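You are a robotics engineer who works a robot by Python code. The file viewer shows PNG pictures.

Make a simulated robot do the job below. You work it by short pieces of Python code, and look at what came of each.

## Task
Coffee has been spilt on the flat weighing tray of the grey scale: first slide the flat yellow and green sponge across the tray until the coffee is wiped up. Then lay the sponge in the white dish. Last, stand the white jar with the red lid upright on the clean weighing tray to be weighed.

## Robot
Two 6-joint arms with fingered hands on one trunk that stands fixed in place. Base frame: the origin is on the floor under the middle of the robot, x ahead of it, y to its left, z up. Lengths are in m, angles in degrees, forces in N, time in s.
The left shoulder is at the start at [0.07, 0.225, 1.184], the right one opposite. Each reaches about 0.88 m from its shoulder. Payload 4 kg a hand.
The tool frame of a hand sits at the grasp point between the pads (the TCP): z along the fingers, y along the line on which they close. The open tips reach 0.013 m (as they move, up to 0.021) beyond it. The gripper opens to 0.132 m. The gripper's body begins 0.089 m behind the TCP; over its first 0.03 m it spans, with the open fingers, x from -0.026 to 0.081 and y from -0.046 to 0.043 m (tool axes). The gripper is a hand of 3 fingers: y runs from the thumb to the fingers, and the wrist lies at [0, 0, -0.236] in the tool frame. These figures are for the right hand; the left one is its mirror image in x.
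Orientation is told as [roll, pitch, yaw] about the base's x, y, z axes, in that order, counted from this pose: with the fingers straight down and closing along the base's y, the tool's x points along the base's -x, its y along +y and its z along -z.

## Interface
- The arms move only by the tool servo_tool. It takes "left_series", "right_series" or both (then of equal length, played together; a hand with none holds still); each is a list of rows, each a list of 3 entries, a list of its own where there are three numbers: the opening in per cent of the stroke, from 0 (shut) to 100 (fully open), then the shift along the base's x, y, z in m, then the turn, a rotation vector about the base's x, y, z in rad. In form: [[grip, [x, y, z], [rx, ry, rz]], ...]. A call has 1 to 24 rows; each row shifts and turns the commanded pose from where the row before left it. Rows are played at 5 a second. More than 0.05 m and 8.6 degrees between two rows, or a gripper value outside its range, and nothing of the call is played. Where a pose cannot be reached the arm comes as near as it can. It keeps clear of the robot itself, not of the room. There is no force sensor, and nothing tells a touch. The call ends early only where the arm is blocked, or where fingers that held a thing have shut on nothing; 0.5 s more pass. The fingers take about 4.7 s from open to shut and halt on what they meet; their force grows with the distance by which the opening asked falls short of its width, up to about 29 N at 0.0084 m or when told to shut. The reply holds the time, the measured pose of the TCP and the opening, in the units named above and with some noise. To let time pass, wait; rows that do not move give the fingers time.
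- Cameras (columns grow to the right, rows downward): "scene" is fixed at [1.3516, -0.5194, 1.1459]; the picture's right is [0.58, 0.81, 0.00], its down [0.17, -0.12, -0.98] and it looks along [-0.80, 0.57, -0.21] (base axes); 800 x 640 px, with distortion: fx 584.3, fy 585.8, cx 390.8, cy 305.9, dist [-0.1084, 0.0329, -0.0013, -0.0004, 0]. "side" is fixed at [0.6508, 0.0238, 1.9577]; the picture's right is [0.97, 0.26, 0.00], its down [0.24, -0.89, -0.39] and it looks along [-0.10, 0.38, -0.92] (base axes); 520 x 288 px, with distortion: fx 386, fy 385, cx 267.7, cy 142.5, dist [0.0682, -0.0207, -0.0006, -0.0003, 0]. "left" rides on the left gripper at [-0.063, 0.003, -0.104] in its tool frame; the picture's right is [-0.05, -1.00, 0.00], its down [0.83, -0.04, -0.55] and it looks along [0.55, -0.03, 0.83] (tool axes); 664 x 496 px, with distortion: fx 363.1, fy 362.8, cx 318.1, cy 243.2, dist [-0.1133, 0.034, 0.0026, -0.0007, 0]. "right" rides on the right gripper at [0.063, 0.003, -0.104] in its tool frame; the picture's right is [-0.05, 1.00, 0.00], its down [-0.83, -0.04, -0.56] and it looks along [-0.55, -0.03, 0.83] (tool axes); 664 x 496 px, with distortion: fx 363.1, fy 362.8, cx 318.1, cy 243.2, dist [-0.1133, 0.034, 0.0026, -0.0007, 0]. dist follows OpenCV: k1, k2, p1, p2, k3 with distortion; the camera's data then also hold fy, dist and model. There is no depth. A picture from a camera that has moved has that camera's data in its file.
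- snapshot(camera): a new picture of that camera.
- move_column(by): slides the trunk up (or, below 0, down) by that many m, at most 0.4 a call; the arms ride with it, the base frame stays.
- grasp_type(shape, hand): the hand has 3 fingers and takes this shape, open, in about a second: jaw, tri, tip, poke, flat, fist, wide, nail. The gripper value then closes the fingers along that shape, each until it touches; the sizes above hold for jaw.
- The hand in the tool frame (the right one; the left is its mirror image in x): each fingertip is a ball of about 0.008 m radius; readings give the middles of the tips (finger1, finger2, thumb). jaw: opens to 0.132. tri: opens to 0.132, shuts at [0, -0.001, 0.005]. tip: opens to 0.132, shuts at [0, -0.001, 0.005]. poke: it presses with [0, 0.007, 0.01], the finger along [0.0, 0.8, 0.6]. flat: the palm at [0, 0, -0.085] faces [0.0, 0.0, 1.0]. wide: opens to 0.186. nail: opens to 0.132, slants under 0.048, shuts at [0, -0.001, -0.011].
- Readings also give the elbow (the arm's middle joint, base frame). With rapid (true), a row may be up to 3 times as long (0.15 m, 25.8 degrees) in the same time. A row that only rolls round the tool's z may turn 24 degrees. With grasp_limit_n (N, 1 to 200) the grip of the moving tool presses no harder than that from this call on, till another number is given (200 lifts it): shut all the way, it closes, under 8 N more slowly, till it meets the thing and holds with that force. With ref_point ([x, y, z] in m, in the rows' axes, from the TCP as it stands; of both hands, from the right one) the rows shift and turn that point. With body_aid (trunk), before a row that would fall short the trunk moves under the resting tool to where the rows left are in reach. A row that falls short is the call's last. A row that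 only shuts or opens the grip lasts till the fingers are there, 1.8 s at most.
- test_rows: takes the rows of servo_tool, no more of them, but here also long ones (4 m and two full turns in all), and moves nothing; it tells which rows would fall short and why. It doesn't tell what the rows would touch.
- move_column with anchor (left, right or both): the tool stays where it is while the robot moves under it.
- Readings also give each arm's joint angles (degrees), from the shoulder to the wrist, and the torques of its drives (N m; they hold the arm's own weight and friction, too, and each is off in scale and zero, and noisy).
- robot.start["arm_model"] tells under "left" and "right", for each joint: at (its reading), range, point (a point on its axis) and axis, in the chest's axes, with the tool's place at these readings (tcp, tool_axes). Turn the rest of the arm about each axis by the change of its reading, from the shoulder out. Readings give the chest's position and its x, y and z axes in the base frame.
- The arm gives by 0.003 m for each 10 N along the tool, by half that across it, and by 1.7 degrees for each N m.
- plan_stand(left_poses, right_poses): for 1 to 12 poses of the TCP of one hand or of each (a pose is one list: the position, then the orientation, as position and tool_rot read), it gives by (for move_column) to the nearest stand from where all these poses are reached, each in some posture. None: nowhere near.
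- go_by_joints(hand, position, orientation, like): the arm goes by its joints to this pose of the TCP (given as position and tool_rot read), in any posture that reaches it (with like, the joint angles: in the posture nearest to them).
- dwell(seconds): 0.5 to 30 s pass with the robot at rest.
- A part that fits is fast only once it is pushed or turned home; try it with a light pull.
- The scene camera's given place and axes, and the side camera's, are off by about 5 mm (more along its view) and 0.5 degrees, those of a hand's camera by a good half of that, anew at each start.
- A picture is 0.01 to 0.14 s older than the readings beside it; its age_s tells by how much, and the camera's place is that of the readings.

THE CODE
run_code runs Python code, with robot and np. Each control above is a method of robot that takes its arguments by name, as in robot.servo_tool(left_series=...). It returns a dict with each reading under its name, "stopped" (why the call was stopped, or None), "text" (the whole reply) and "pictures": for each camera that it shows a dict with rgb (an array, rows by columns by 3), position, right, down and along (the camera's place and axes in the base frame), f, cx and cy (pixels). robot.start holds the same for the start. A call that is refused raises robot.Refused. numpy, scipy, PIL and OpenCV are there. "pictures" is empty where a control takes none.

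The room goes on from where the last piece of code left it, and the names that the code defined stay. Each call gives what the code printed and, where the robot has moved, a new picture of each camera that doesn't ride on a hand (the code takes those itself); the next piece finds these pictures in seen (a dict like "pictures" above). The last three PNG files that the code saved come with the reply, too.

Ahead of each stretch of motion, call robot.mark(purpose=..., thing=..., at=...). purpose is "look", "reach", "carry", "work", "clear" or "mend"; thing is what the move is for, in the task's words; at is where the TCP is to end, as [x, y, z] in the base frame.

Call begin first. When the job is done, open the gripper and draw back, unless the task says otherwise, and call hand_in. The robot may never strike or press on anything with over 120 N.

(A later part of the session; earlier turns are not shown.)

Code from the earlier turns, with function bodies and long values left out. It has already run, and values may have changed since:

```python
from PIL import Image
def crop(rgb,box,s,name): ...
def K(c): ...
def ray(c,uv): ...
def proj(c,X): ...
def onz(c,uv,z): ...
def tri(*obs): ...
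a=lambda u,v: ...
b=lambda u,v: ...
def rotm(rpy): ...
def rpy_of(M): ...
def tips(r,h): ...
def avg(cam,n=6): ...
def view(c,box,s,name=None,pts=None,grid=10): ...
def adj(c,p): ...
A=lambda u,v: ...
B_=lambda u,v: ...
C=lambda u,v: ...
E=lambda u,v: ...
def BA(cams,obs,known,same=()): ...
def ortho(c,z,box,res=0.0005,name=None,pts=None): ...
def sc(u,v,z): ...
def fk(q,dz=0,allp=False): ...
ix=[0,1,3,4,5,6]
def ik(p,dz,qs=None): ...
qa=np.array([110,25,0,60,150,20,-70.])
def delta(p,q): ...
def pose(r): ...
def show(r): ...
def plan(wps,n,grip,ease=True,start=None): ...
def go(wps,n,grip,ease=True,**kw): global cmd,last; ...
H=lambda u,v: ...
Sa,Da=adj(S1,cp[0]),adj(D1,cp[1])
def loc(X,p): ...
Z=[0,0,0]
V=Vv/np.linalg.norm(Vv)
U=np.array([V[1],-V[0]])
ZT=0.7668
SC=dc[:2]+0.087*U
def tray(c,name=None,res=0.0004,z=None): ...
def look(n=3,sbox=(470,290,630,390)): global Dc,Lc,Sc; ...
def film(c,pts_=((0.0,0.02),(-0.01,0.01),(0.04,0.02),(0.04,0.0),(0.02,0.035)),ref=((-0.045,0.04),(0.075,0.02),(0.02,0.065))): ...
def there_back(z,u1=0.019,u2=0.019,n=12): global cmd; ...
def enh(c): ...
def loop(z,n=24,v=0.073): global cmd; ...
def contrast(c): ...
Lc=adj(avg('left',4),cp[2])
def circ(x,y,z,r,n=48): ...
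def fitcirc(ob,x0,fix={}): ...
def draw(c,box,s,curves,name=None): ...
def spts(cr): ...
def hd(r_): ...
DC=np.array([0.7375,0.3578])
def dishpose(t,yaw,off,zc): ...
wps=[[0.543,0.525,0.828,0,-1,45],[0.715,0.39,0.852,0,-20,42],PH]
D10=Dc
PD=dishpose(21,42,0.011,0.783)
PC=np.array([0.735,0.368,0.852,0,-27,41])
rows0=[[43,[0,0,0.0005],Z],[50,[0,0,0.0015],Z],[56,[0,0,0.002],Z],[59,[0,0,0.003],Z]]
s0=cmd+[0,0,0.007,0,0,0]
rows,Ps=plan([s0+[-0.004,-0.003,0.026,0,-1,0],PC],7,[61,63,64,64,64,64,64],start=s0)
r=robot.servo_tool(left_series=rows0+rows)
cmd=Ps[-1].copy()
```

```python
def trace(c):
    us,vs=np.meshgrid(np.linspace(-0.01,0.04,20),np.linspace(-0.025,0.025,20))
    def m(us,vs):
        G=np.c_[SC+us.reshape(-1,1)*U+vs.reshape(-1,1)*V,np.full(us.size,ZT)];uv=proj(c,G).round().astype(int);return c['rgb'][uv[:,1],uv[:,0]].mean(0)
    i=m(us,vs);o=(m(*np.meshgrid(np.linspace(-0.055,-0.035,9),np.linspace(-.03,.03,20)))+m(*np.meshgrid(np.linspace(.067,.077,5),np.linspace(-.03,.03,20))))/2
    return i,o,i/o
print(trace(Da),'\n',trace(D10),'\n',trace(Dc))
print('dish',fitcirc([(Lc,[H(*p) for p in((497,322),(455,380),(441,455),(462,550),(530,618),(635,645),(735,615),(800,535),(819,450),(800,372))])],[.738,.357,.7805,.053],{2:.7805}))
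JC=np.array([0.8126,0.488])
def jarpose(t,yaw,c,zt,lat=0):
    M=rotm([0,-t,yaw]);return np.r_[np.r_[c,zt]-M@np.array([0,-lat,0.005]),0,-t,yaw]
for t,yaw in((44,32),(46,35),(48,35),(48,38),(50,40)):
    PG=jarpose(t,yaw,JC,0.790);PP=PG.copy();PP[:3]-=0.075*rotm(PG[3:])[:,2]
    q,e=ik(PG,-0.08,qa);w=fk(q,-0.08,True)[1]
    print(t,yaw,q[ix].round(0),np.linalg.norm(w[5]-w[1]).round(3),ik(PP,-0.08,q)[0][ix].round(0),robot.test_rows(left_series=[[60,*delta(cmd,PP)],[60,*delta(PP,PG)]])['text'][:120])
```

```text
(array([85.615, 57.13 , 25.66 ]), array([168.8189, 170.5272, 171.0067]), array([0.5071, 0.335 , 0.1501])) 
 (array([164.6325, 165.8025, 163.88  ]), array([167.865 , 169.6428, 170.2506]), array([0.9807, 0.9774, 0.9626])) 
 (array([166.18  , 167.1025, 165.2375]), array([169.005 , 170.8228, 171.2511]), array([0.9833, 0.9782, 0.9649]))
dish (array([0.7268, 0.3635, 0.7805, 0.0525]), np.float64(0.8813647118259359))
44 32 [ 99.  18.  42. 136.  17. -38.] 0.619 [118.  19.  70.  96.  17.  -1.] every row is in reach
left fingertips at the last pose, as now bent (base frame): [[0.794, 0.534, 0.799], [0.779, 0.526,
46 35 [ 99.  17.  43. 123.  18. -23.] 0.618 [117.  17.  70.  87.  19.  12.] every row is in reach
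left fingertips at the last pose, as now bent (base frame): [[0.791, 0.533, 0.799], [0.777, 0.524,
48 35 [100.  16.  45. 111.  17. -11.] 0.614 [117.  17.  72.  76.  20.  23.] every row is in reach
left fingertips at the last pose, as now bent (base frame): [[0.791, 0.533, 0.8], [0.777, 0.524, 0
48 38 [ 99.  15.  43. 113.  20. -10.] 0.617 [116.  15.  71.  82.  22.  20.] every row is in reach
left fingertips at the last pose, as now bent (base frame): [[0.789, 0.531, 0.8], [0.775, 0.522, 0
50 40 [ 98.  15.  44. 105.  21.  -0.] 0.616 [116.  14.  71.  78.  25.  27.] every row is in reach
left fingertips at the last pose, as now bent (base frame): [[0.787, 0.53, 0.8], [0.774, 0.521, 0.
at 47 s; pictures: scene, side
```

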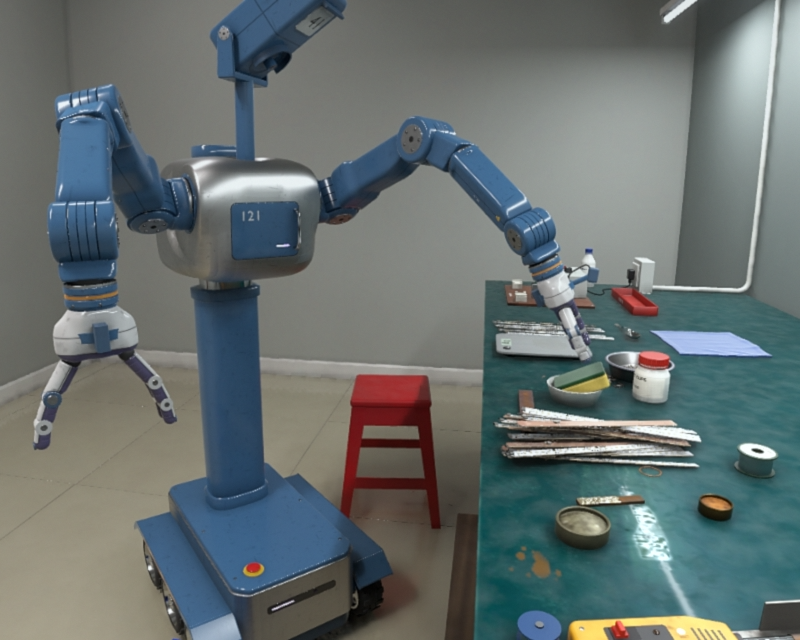

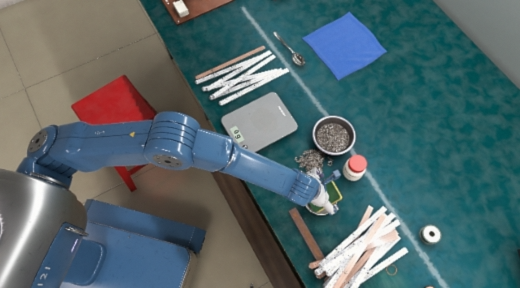

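```python
PG=jarpose(46,35,JC,0.790);PP=PG.copy();PP[:3]-=0.07*rotm(PG[3:])[:,2];PP2=PG.copy();PP2[:3]-=0.10*rotm(PG[3:])[:,2];print(PG,PP,PP2)
robot.mark(purpose='reach',thing='white jar with the red lid',at=[float(x) for x in PG[:3]])
r=go([[0.748,0.432,0.864,0,-42,36],PP],9,64);r13=r
look(5,(570,290,730,420));L13,S13,D13=Lc,Sc,Dc
cv_=[circ(*JC,z,r_) for z,r_ in((.834,.027),(.80,.0325),(.751,.032))]+[circ(.7267,.5871,.7827,.0715)]
im=draw(Lc,(0,0,664,496),2,cv_,'a.png')
view(Lc,(120,0,480,260),4,'c.png',grid=20);
```

```text
[  0.8097   0.4859   0.7935   0.     -46.      35.    ] [  0.7684   0.4571   0.8421   0.     -46.      35.    ] [  0.7507   0.4447   0.8629   0.     -46.      35.    ]
cmd [  0.7684   0.4571   0.8421   0.     -46.      35.    ]
stopped None t 49.1 pose [  0.7701   0.4585   0.8419  -0.1    -45.4     35.4   ] open 0.0854 
 tips [[-0.0125, 0.0506, 0.0049], [0.012, 0.0508, 0.0053], [0.0001, -0.0512, 0.0039]] 
 q [115.8, 16.6, 0.0, 67.5, 93.7, 19.2, 5.6] tq [25.5, -2.46, -0.18, -5.61, -0.28, -0.07, 0.05] chest [0.0215, -0.0005, 1.1039]
at 49 s; pictures: scene, side, b.png, a.png, c.png
```

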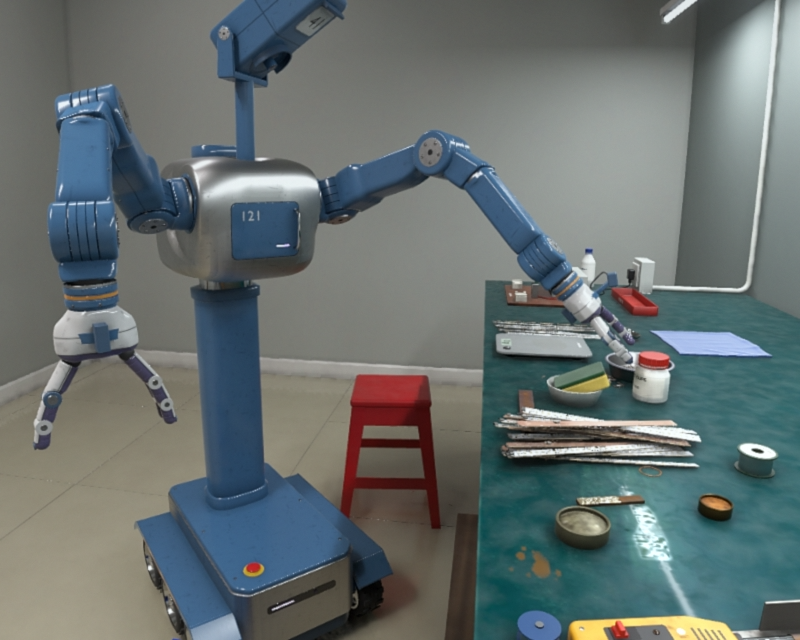

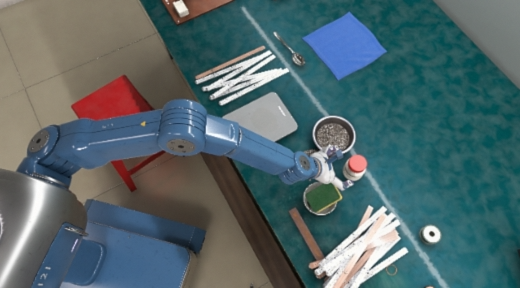

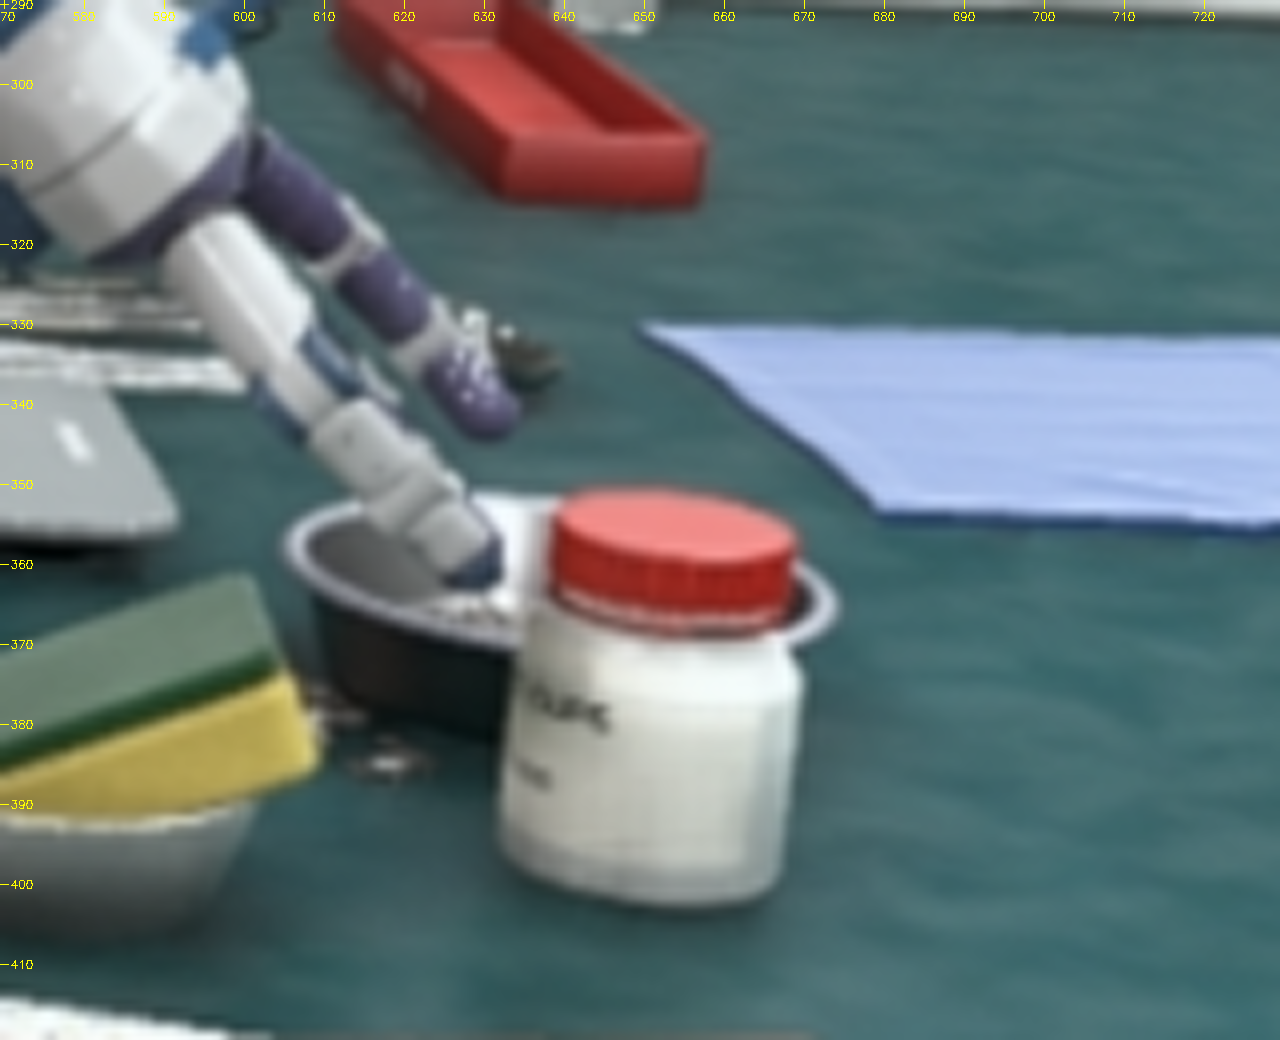

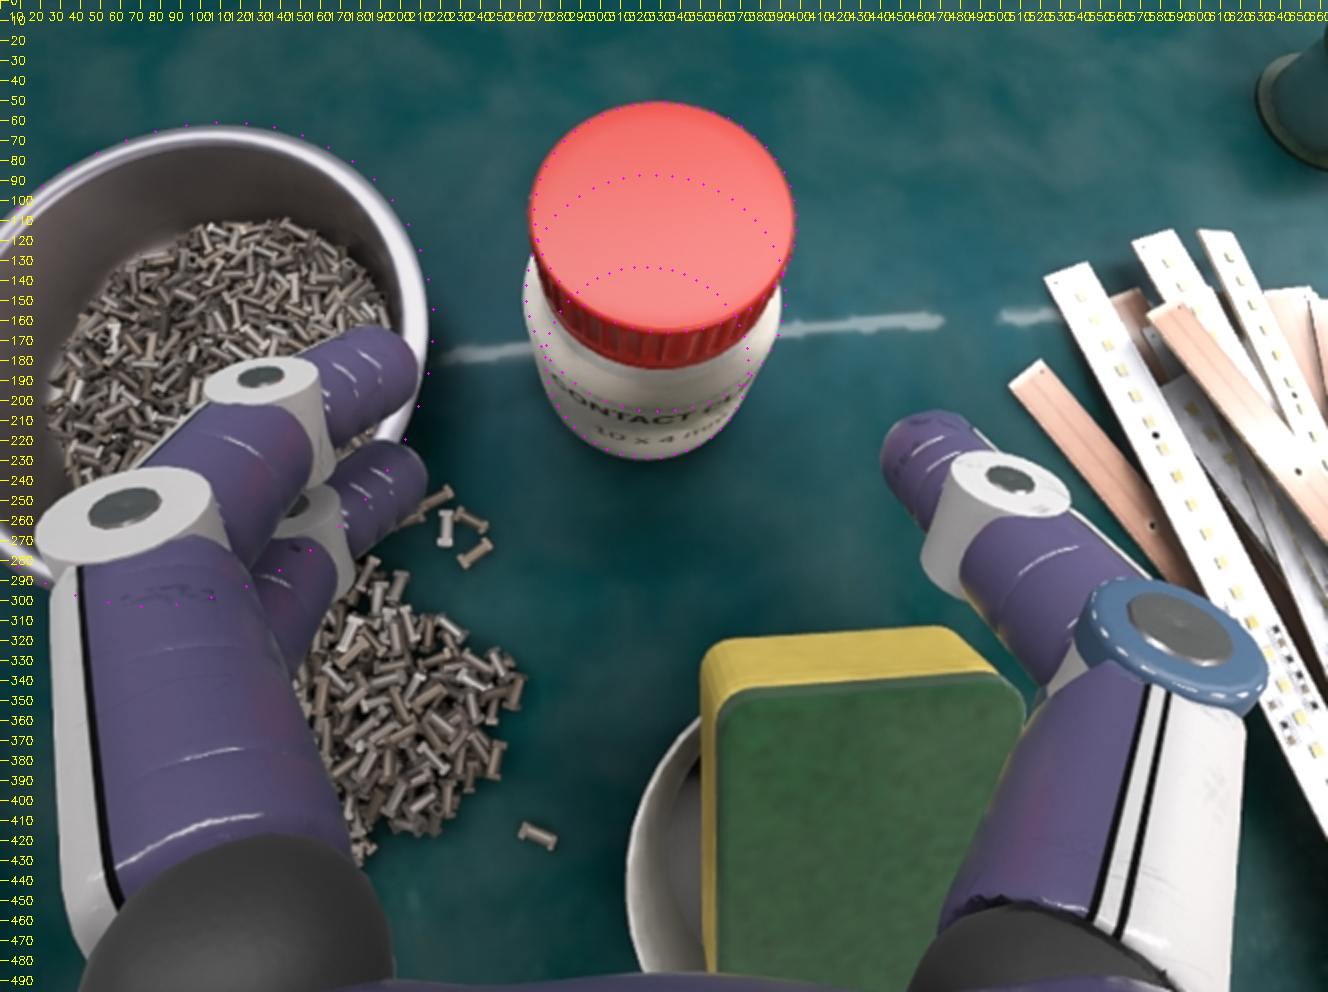

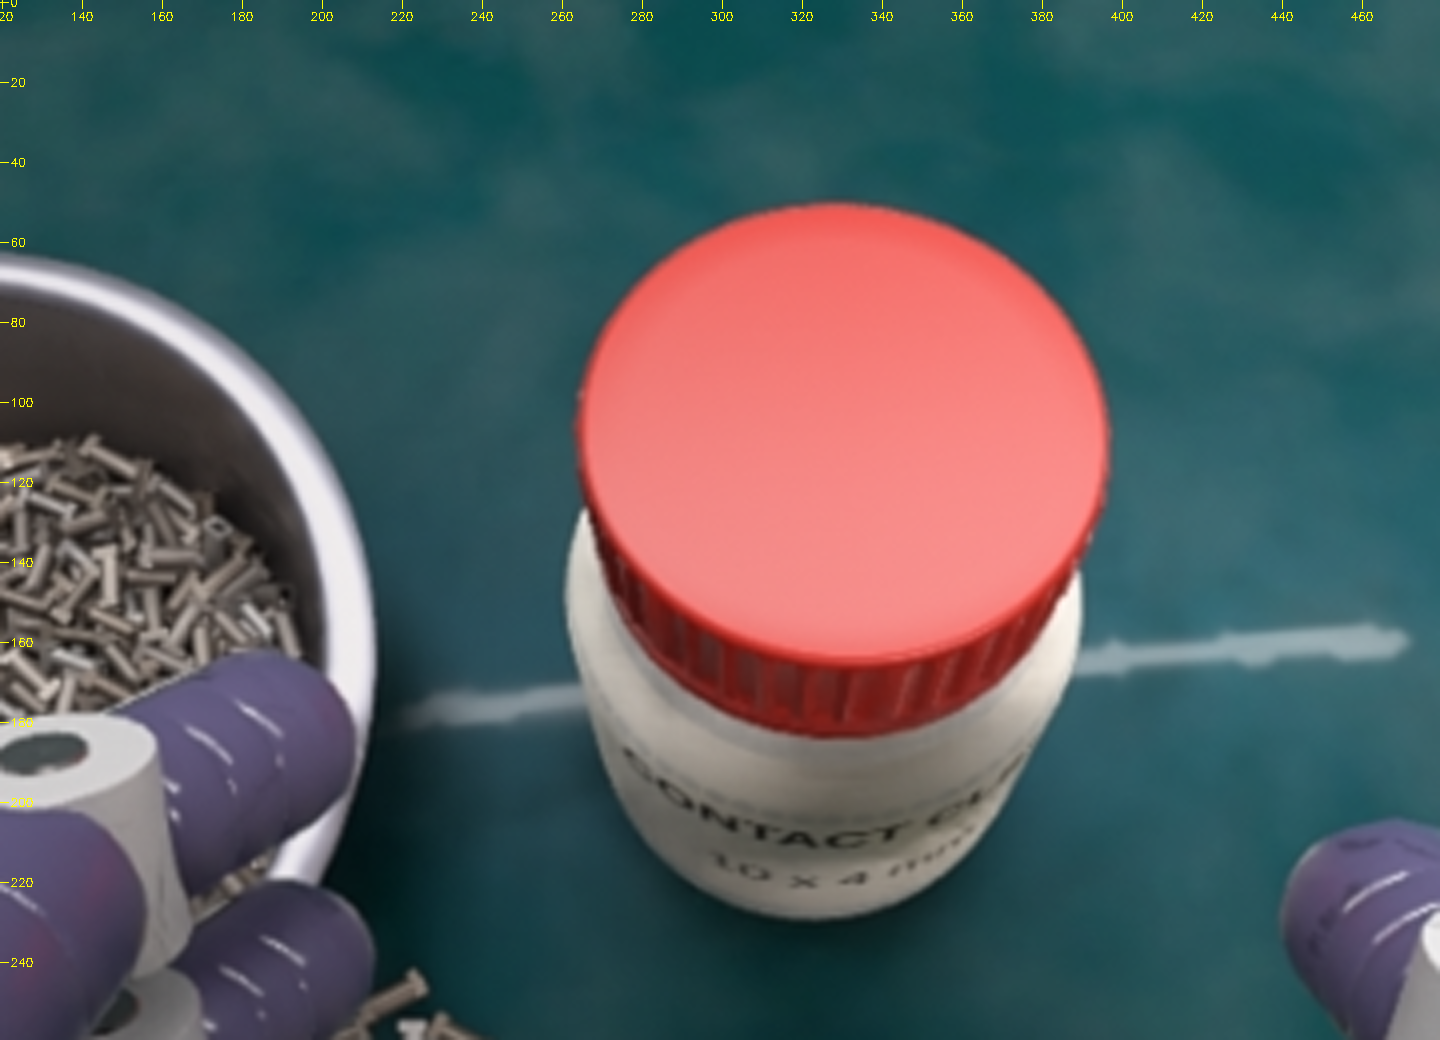

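```python
PG=jarpose(46,35,JC,0.791);PG[:3]-=0.0008*rotm(PG[3:])[:,1];PG[:2]-=[0.001,0.0005]
robot.mark(purpose='reach',thing='white jar with the red lid',at=[float(x) for x in PG[:3]])
rows,Ps=plan([PG],9,[61,58,57,57,57,57,57,57,57])
rows+=[[57,Z,Z],[0,Z,Z]]
r=robot.servo_tool(left_series=rows,grasp_limit_n=18);cmd=Ps[-1].copy();print(cmd);show(r);r14=r
look(4,(570,300,730,420))
draw(Lc,(0,0,664,496),2,cv_,'a.png');draw(Sc,(570,300,730,420),8,cv_,'b.png');draw(Dc,(290,105,390,215),8,cv_,'c.png');
```

```text
[  0.8091   0.4848   0.7945   0.     -46.      35.    ]
stopped None t 53.5 pose [  0.8096   0.4836   0.7946  -0.1    -45.2     35.3   ] open 0.0561 
 tips [[-0.0125, 0.0358, 0.0045], [0.0119, 0.0368, 0.0042], [0.0004, -0.0362, 0.004]] 
 q [98.8, 16.2, 0.0, 41.4, 127.8, 19.1, -27.2] tq [28.07, -0.7, -0.04, -7.06, -0.27, -0.66, 0.05] chest [0.0215, -0.0006, 1.1039]
at 54 s; pictures: scene, side, a.png, b.png, c.png
```

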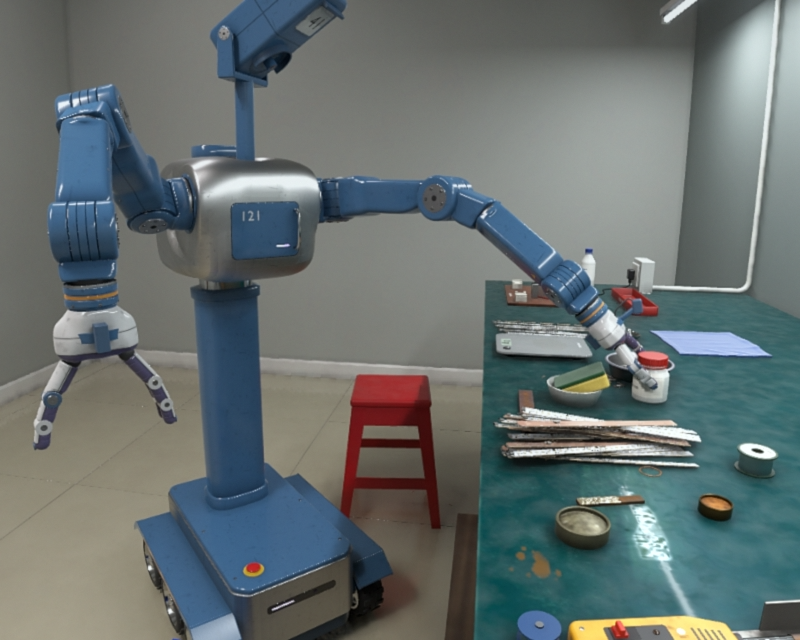

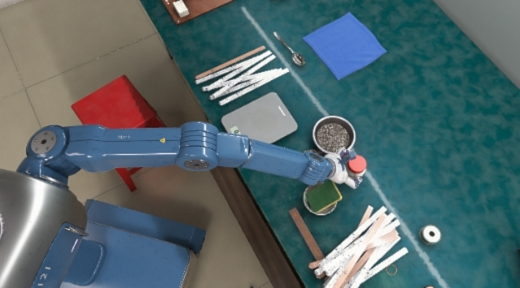

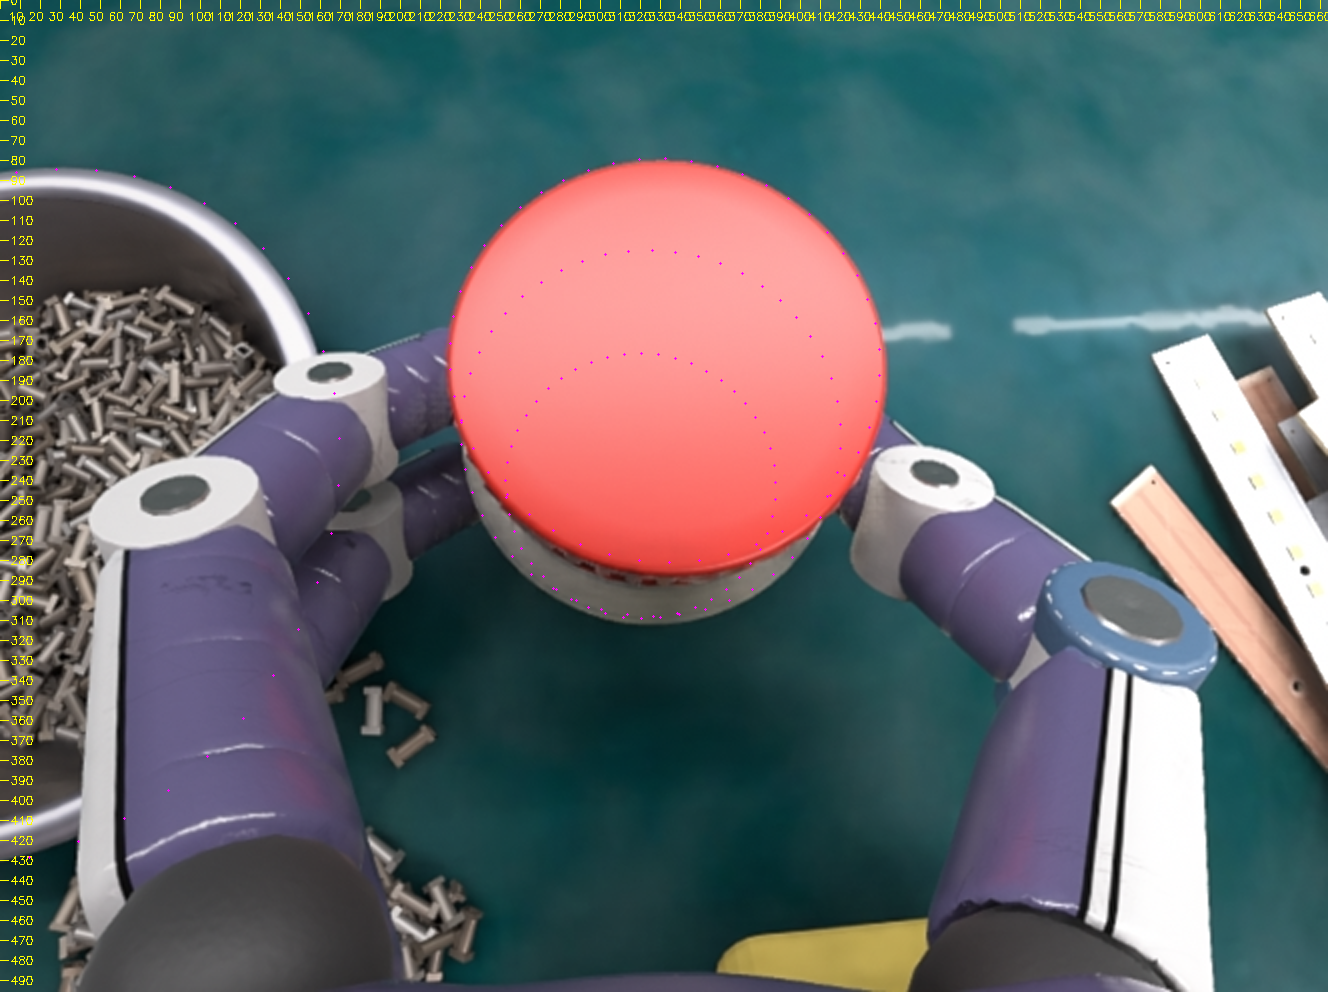

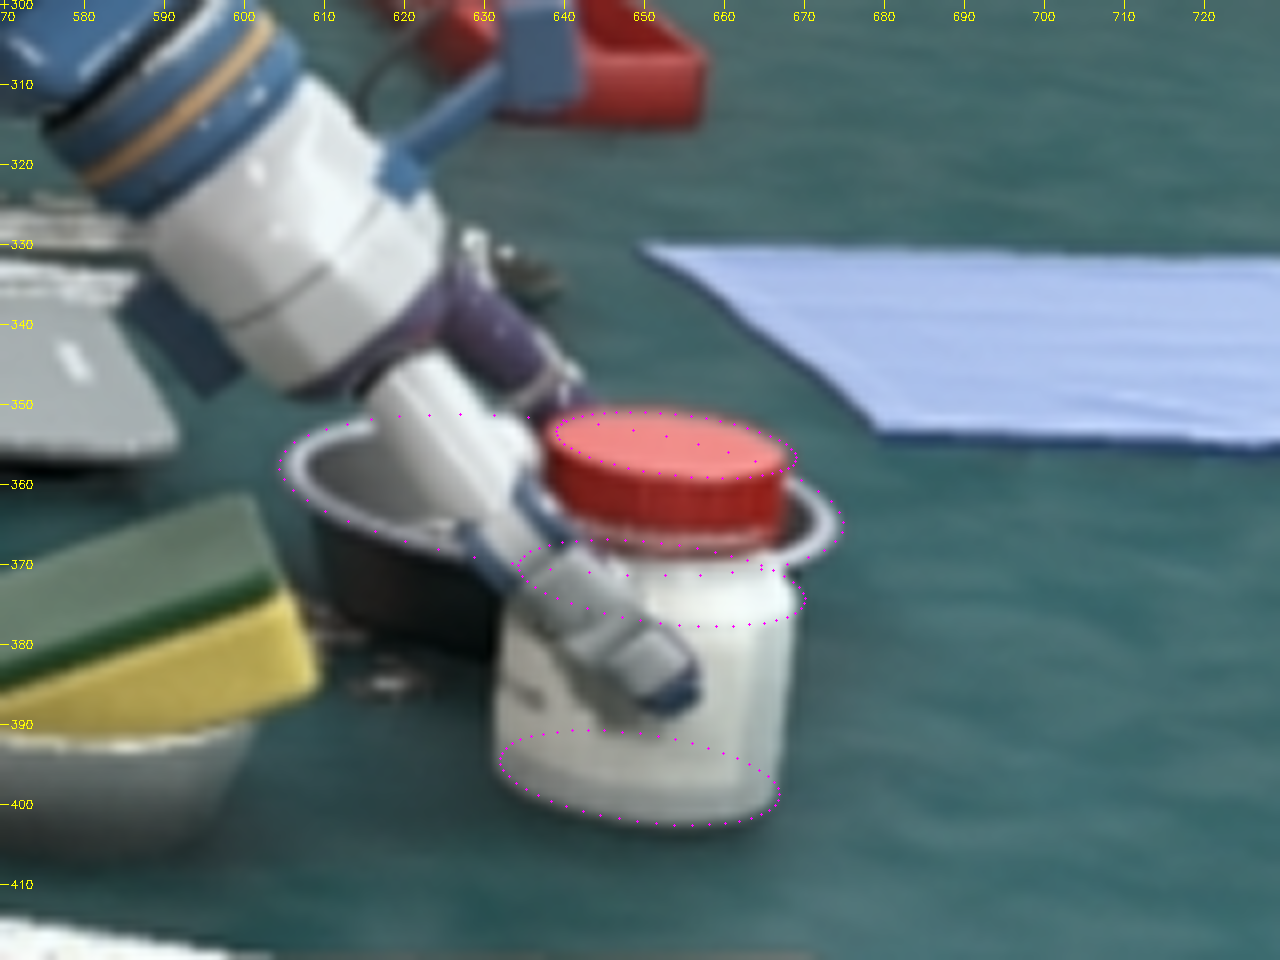

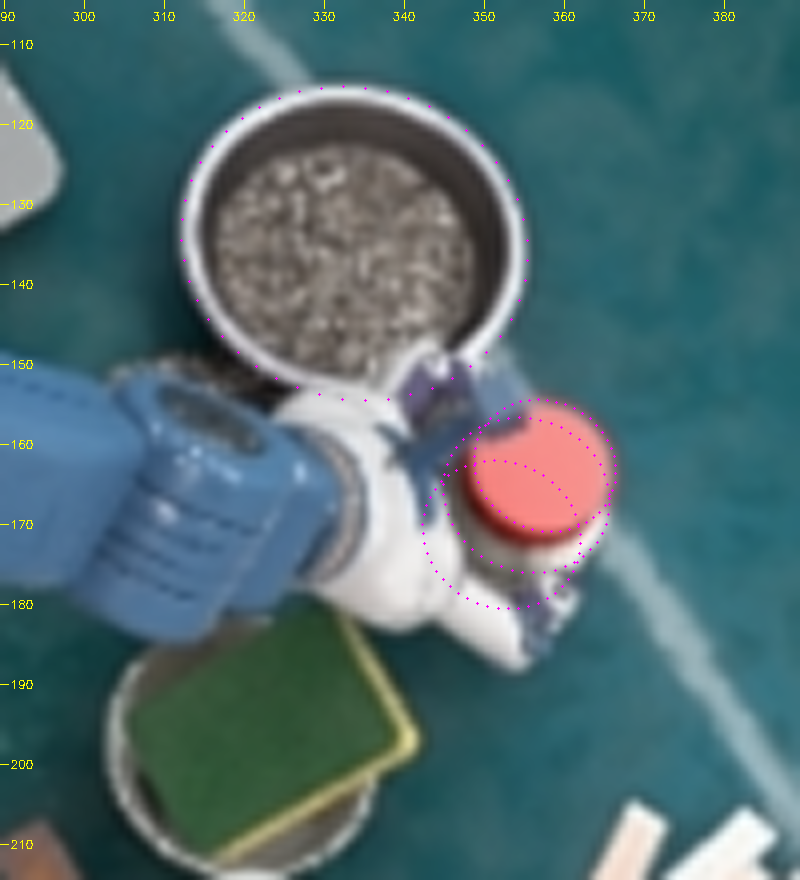

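```python
L14=Lc
JT=sc(0.013,0,0)[:2]
PT_=jarpose(46,68,JT,0.791+ZT-0.749);PH=PT_+[0,0,0.018,0,0,0];print(PT_)
wps=[[0.800,0.480,0.858,0,-46,36],[0.66,0.525,0.872,0,-46,50],[0.505,0.574,0.858,0,-46,66],PH]
rows,Ps=plan(wps,22,0)
print(robot.test_rows(left_series=rows+[[0,[0,0,-0.02],Z],[70,[-0.025,-0.06,0.09],Z]])['text'])
q=np.array(r14['left_joint angles'])
for p in Ps: q,e=ik(p,-0.08,q);print(p,q[ix].round(0),round(e,4))
print(max(np.linalg.norm(x[1]) for x in rows))
```

```text
[  0.4797   0.5803   0.8123   0.     -46.      68.    ]
every row is in reach
left fingertips at the last pose, as now bent (base frame): [[0.426, 0.544, 0.906], [0.419, 0.529, 0.889], [0.49, 0.509, 0.899]]
[  0.809    0.4834   0.8036   0.     -46.      35.016 ] [101.  17.  45. 121.  18. -21.] 0.0
[  0.8084   0.482    0.8159   0.     -46.      35.0843] [103.  17.  47. 120.  19. -21.] 0.0
[  0.807    0.4809   0.8304   0.     -46.      35.2342] [106.  17.  49. 119.  19. -20.] 0.0
[  0.8047   0.4802   0.845    0.     -46.      35.4879] [109.  17.  52. 118.  20. -19.] 0.0
[  0.8014   0.48     0.856    0.     -46.      35.8511] [111.  17.  54. 116.  20. -18.] 0.0
[  0.7953   0.4808   0.8605   0.     -46.      36.4836] [112.  17.  57. 113.  21. -15.] 0.0
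[  0.7806   0.4849   0.8641   0.     -46.      37.9661] [115.  18.  62. 105.  21.  -6.] 0.0
[  0.7575   0.4924   0.8672   0.     -46.      40.2612] [119.  20.  69.  95.  23.   4.] 0.0
[  0.7284   0.5021   0.8696   0.     -46.      43.1502] [123.  22.  76.  85.  25.  14.] 0.0
[  0.6968   0.5128   0.8712   0.     -46.      46.3009] [127.  25.  83.  77.  29.  22.] 0.0
[  0.6668   0.5228   0.872    0.     -46.      49.3068] [131.  28.  89.  71.  33.  27.] 0.0
[  0.64     0.5314   0.8718   0.     -46.      52.066 ] [134.  32.  94.  67.  37.  31.] 0.0
[  0.6119   0.5406   0.8708   0.     -46.      55.0467] [137.  36.  99.  64.  42.  33.] 0.0
[  0.5841   0.5496   0.8691   0.     -46.      58.0143] [140.  40. 103.  61.  47.  35.] 0.0
[  0.5585   0.5579   0.8668   0.     -46.      60.7322] [142.  45. 107.  58.  52.  35.] 0.0
[  0.5363   0.5649   0.8641   0.     -46.      63.0236] [145.  50. 109.  56.  57.  35.] 0.0
[  0.5184   0.5702   0.8611   0.     -46.      64.787 ] [147.  55. 112.  54.  61.  35.] 0.0
[  0.505    0.574    0.858    0.     -46.      65.9988] [149.  60. 113.  51.  65.  33.] 0.0
[  0.4953   0.5765   0.8521   0.     -46.      66.8108] [150.  63. 114.  49.  67.  33.] 0.0
[  0.4882   0.5783   0.8437   0.     -46.      67.3834] [150.  65. 115.  48.  68.  33.] 0.0
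[  0.4831   0.5796   0.836    0.     -46.      67.7641] [149.  66. 115.  46.  69.  34.] 0.0
[  0.4797   0.5803   0.8303   0.     -46.      68.    ] [148.  67. 115.  45.  69.  35.] 0.0
0.033445451965328755
at 54 s; pictures: scene, side
```

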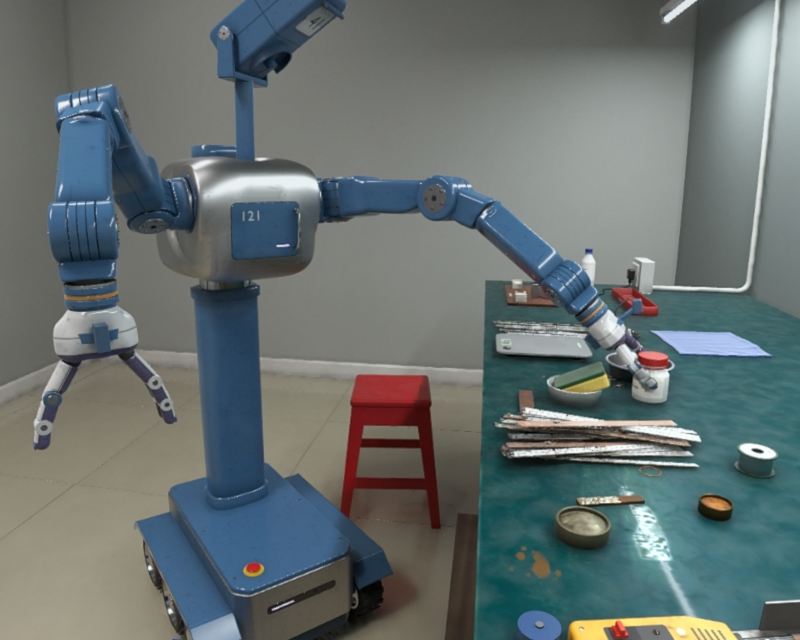

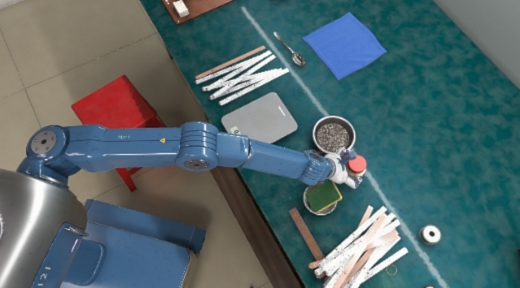

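```python
robot.mark(purpose='carry',thing='white jar with the red lid',at=[float(x) for x in PT_[:3]])
r=go(wps,22,0);r15=r
look(4,(470,270,630,370))
p=pose(r);dz=p[2]-pose(r14)[2]
cv2_=[circ(*JT,z+dz,r_) for z,r_ in((.834,.027),(.80,.0325),(.751,.032))]
draw(Sc,(490,270,610,365),11,cv2_,'b.png');draw(Lc,(0,0,664,496),2,cv2_,'a.png');
```

```text
cmd [  0.4797   0.5803   0.8303   0.     -46.      68.    ]
stopped None t 58.4 pose [  0.4796   0.5784   0.8322   0.     -46.2     68.1   ] open 0.0561 
 tips [[-0.0125, 0.0358, 0.0045], [0.0119, 0.0368, 0.0042], [0.0004, -0.0362, 0.004]] 
 q [147.7, 65.3, 0.0, 115.3, 46.1, 68.7, 35.9] tq [12.63, -12.28, -0.16, -1.94, -0.46, 0.42, 0.05] chest [0.0214, -0.0006, 1.1039]
at 58 s; pictures: scene, side, c.png, b.png, a.png
```

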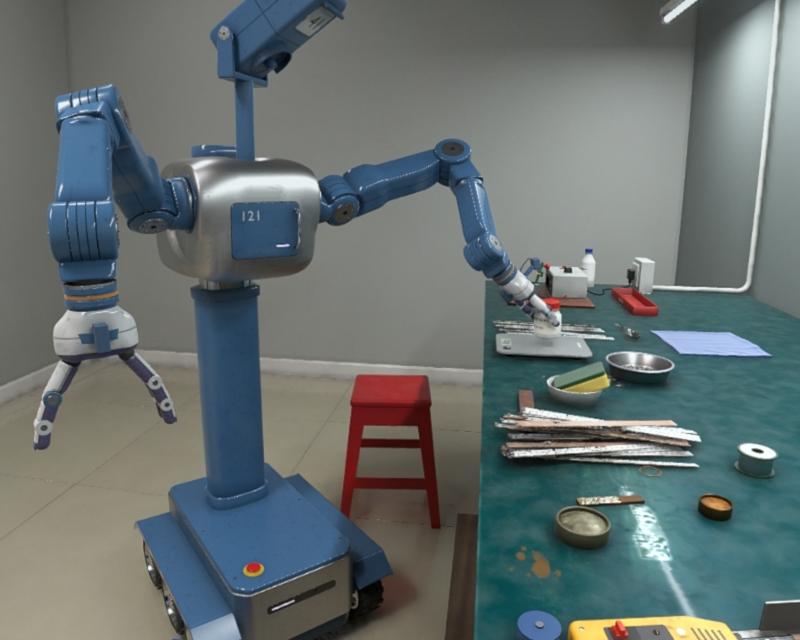

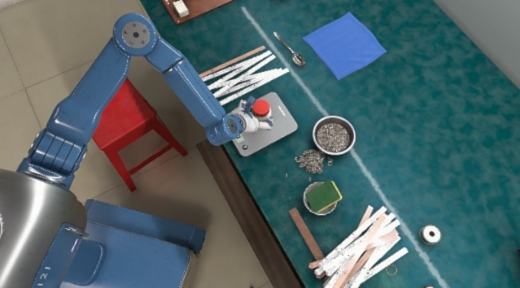

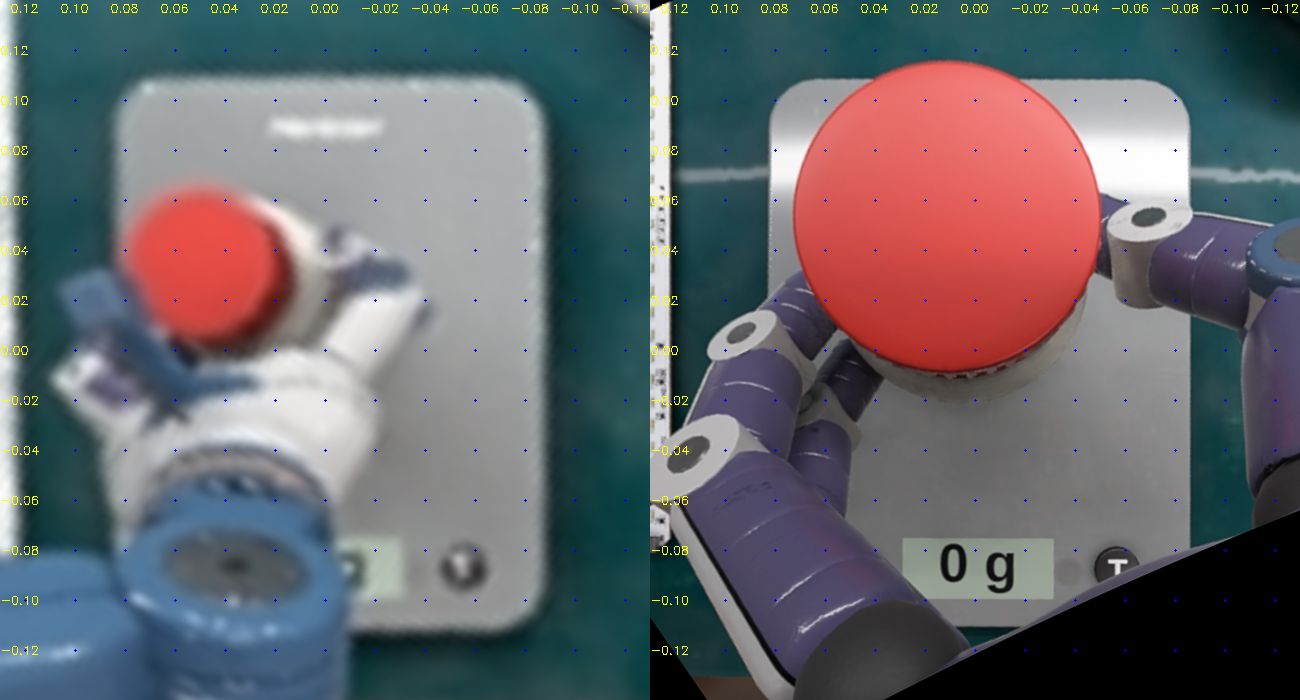

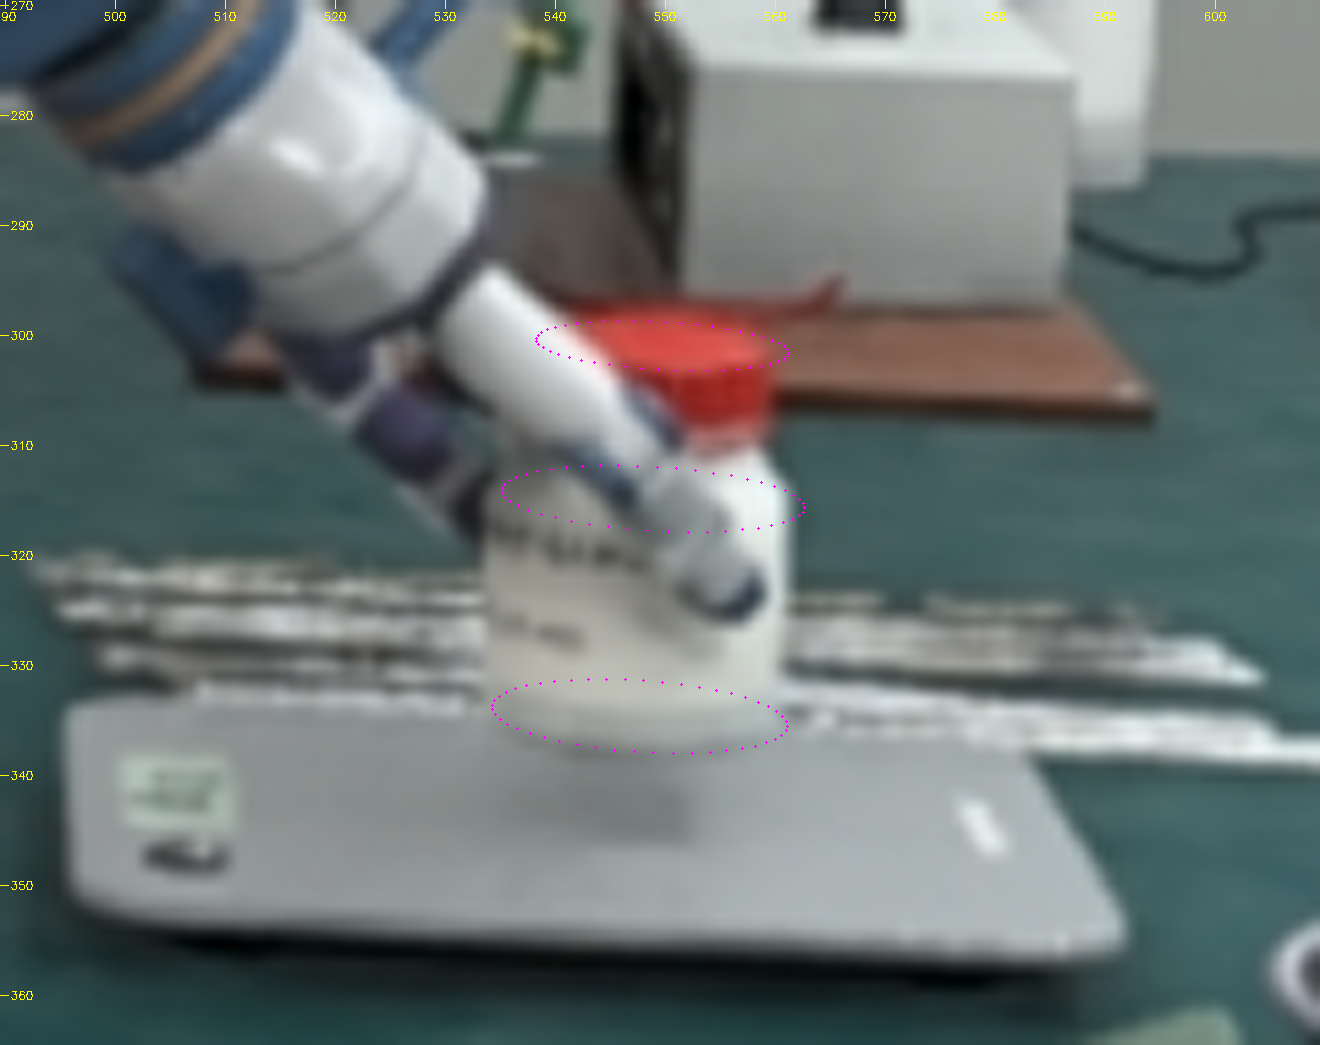

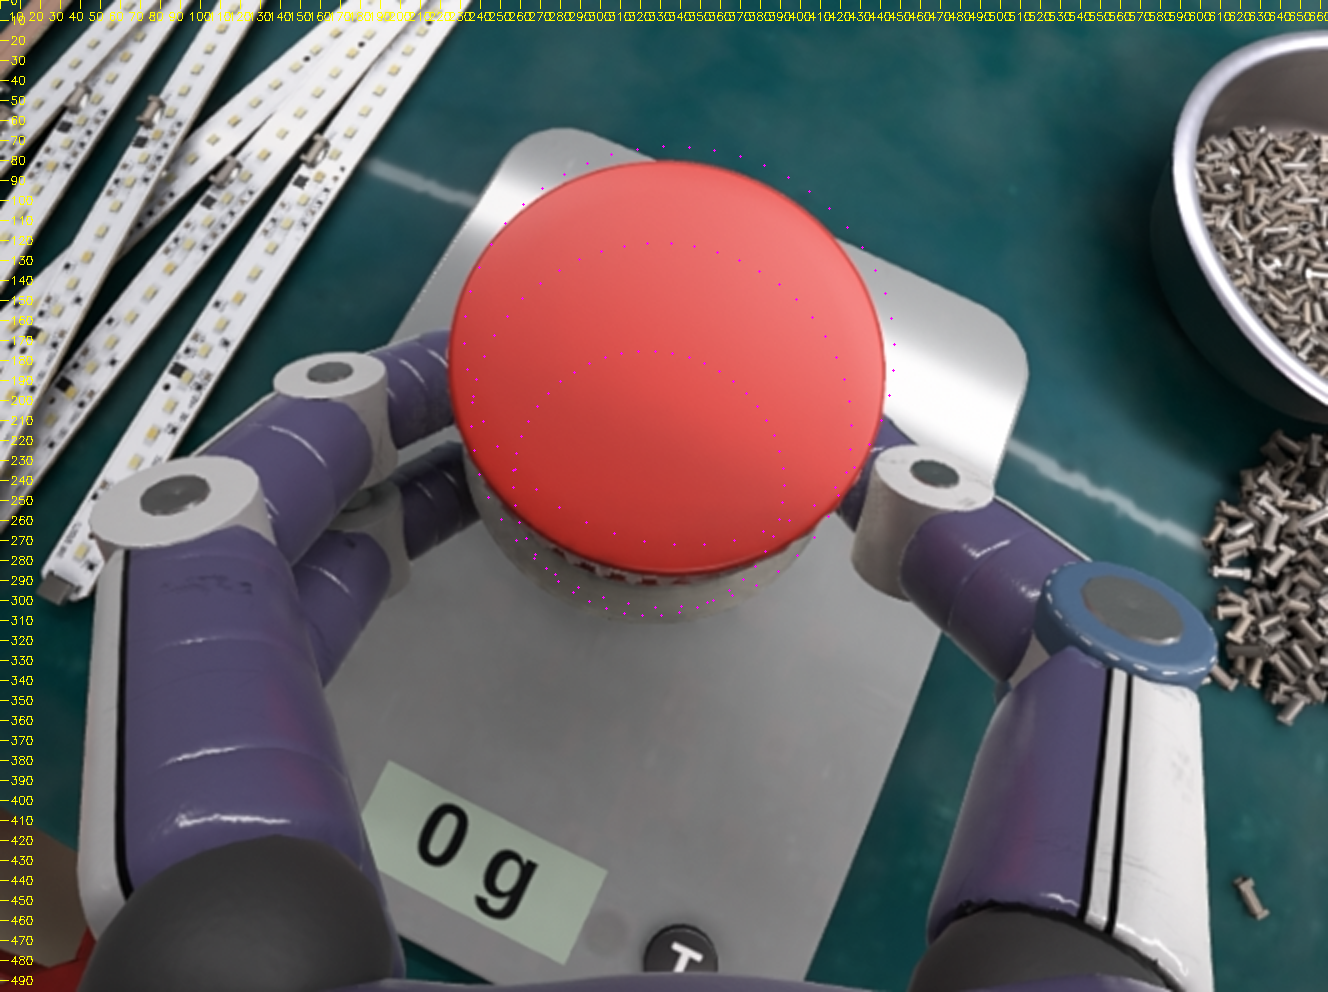

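```python
PS=PT_+[0.001,0.002,-0.0012,0,1.5,0]
robot.mark(purpose='carry',thing='white jar with the red lid',at=[float(x) for x in PS[:3]])
r=go([PS],6,0);r16=r
look(3,(470,270,630,370))
```

```text
cmd [  0.4807   0.5823   0.8111   0.     -44.5     68.    ]
stopped None t 60.6 pose [  0.4817   0.5816   0.8135  -0.1    -44.9     68.4   ] open 0.0561 
 tips [[-0.0125, 0.0358, 0.0045], [0.0119, 0.0368, 0.0042], [0.0004, -0.0362, 0.004]] 
 q [142.8, 61.9, 0.0, 112.5, 47.2, 63.6, 39.2] tq [12.4, -11.13, -0.32, -1.74, -0.36, 0.15, 0.09] chest [0.0211, -0.0007, 1.104]
at 61 s; pictures: scene, side, a.png, b.png, c.png
```

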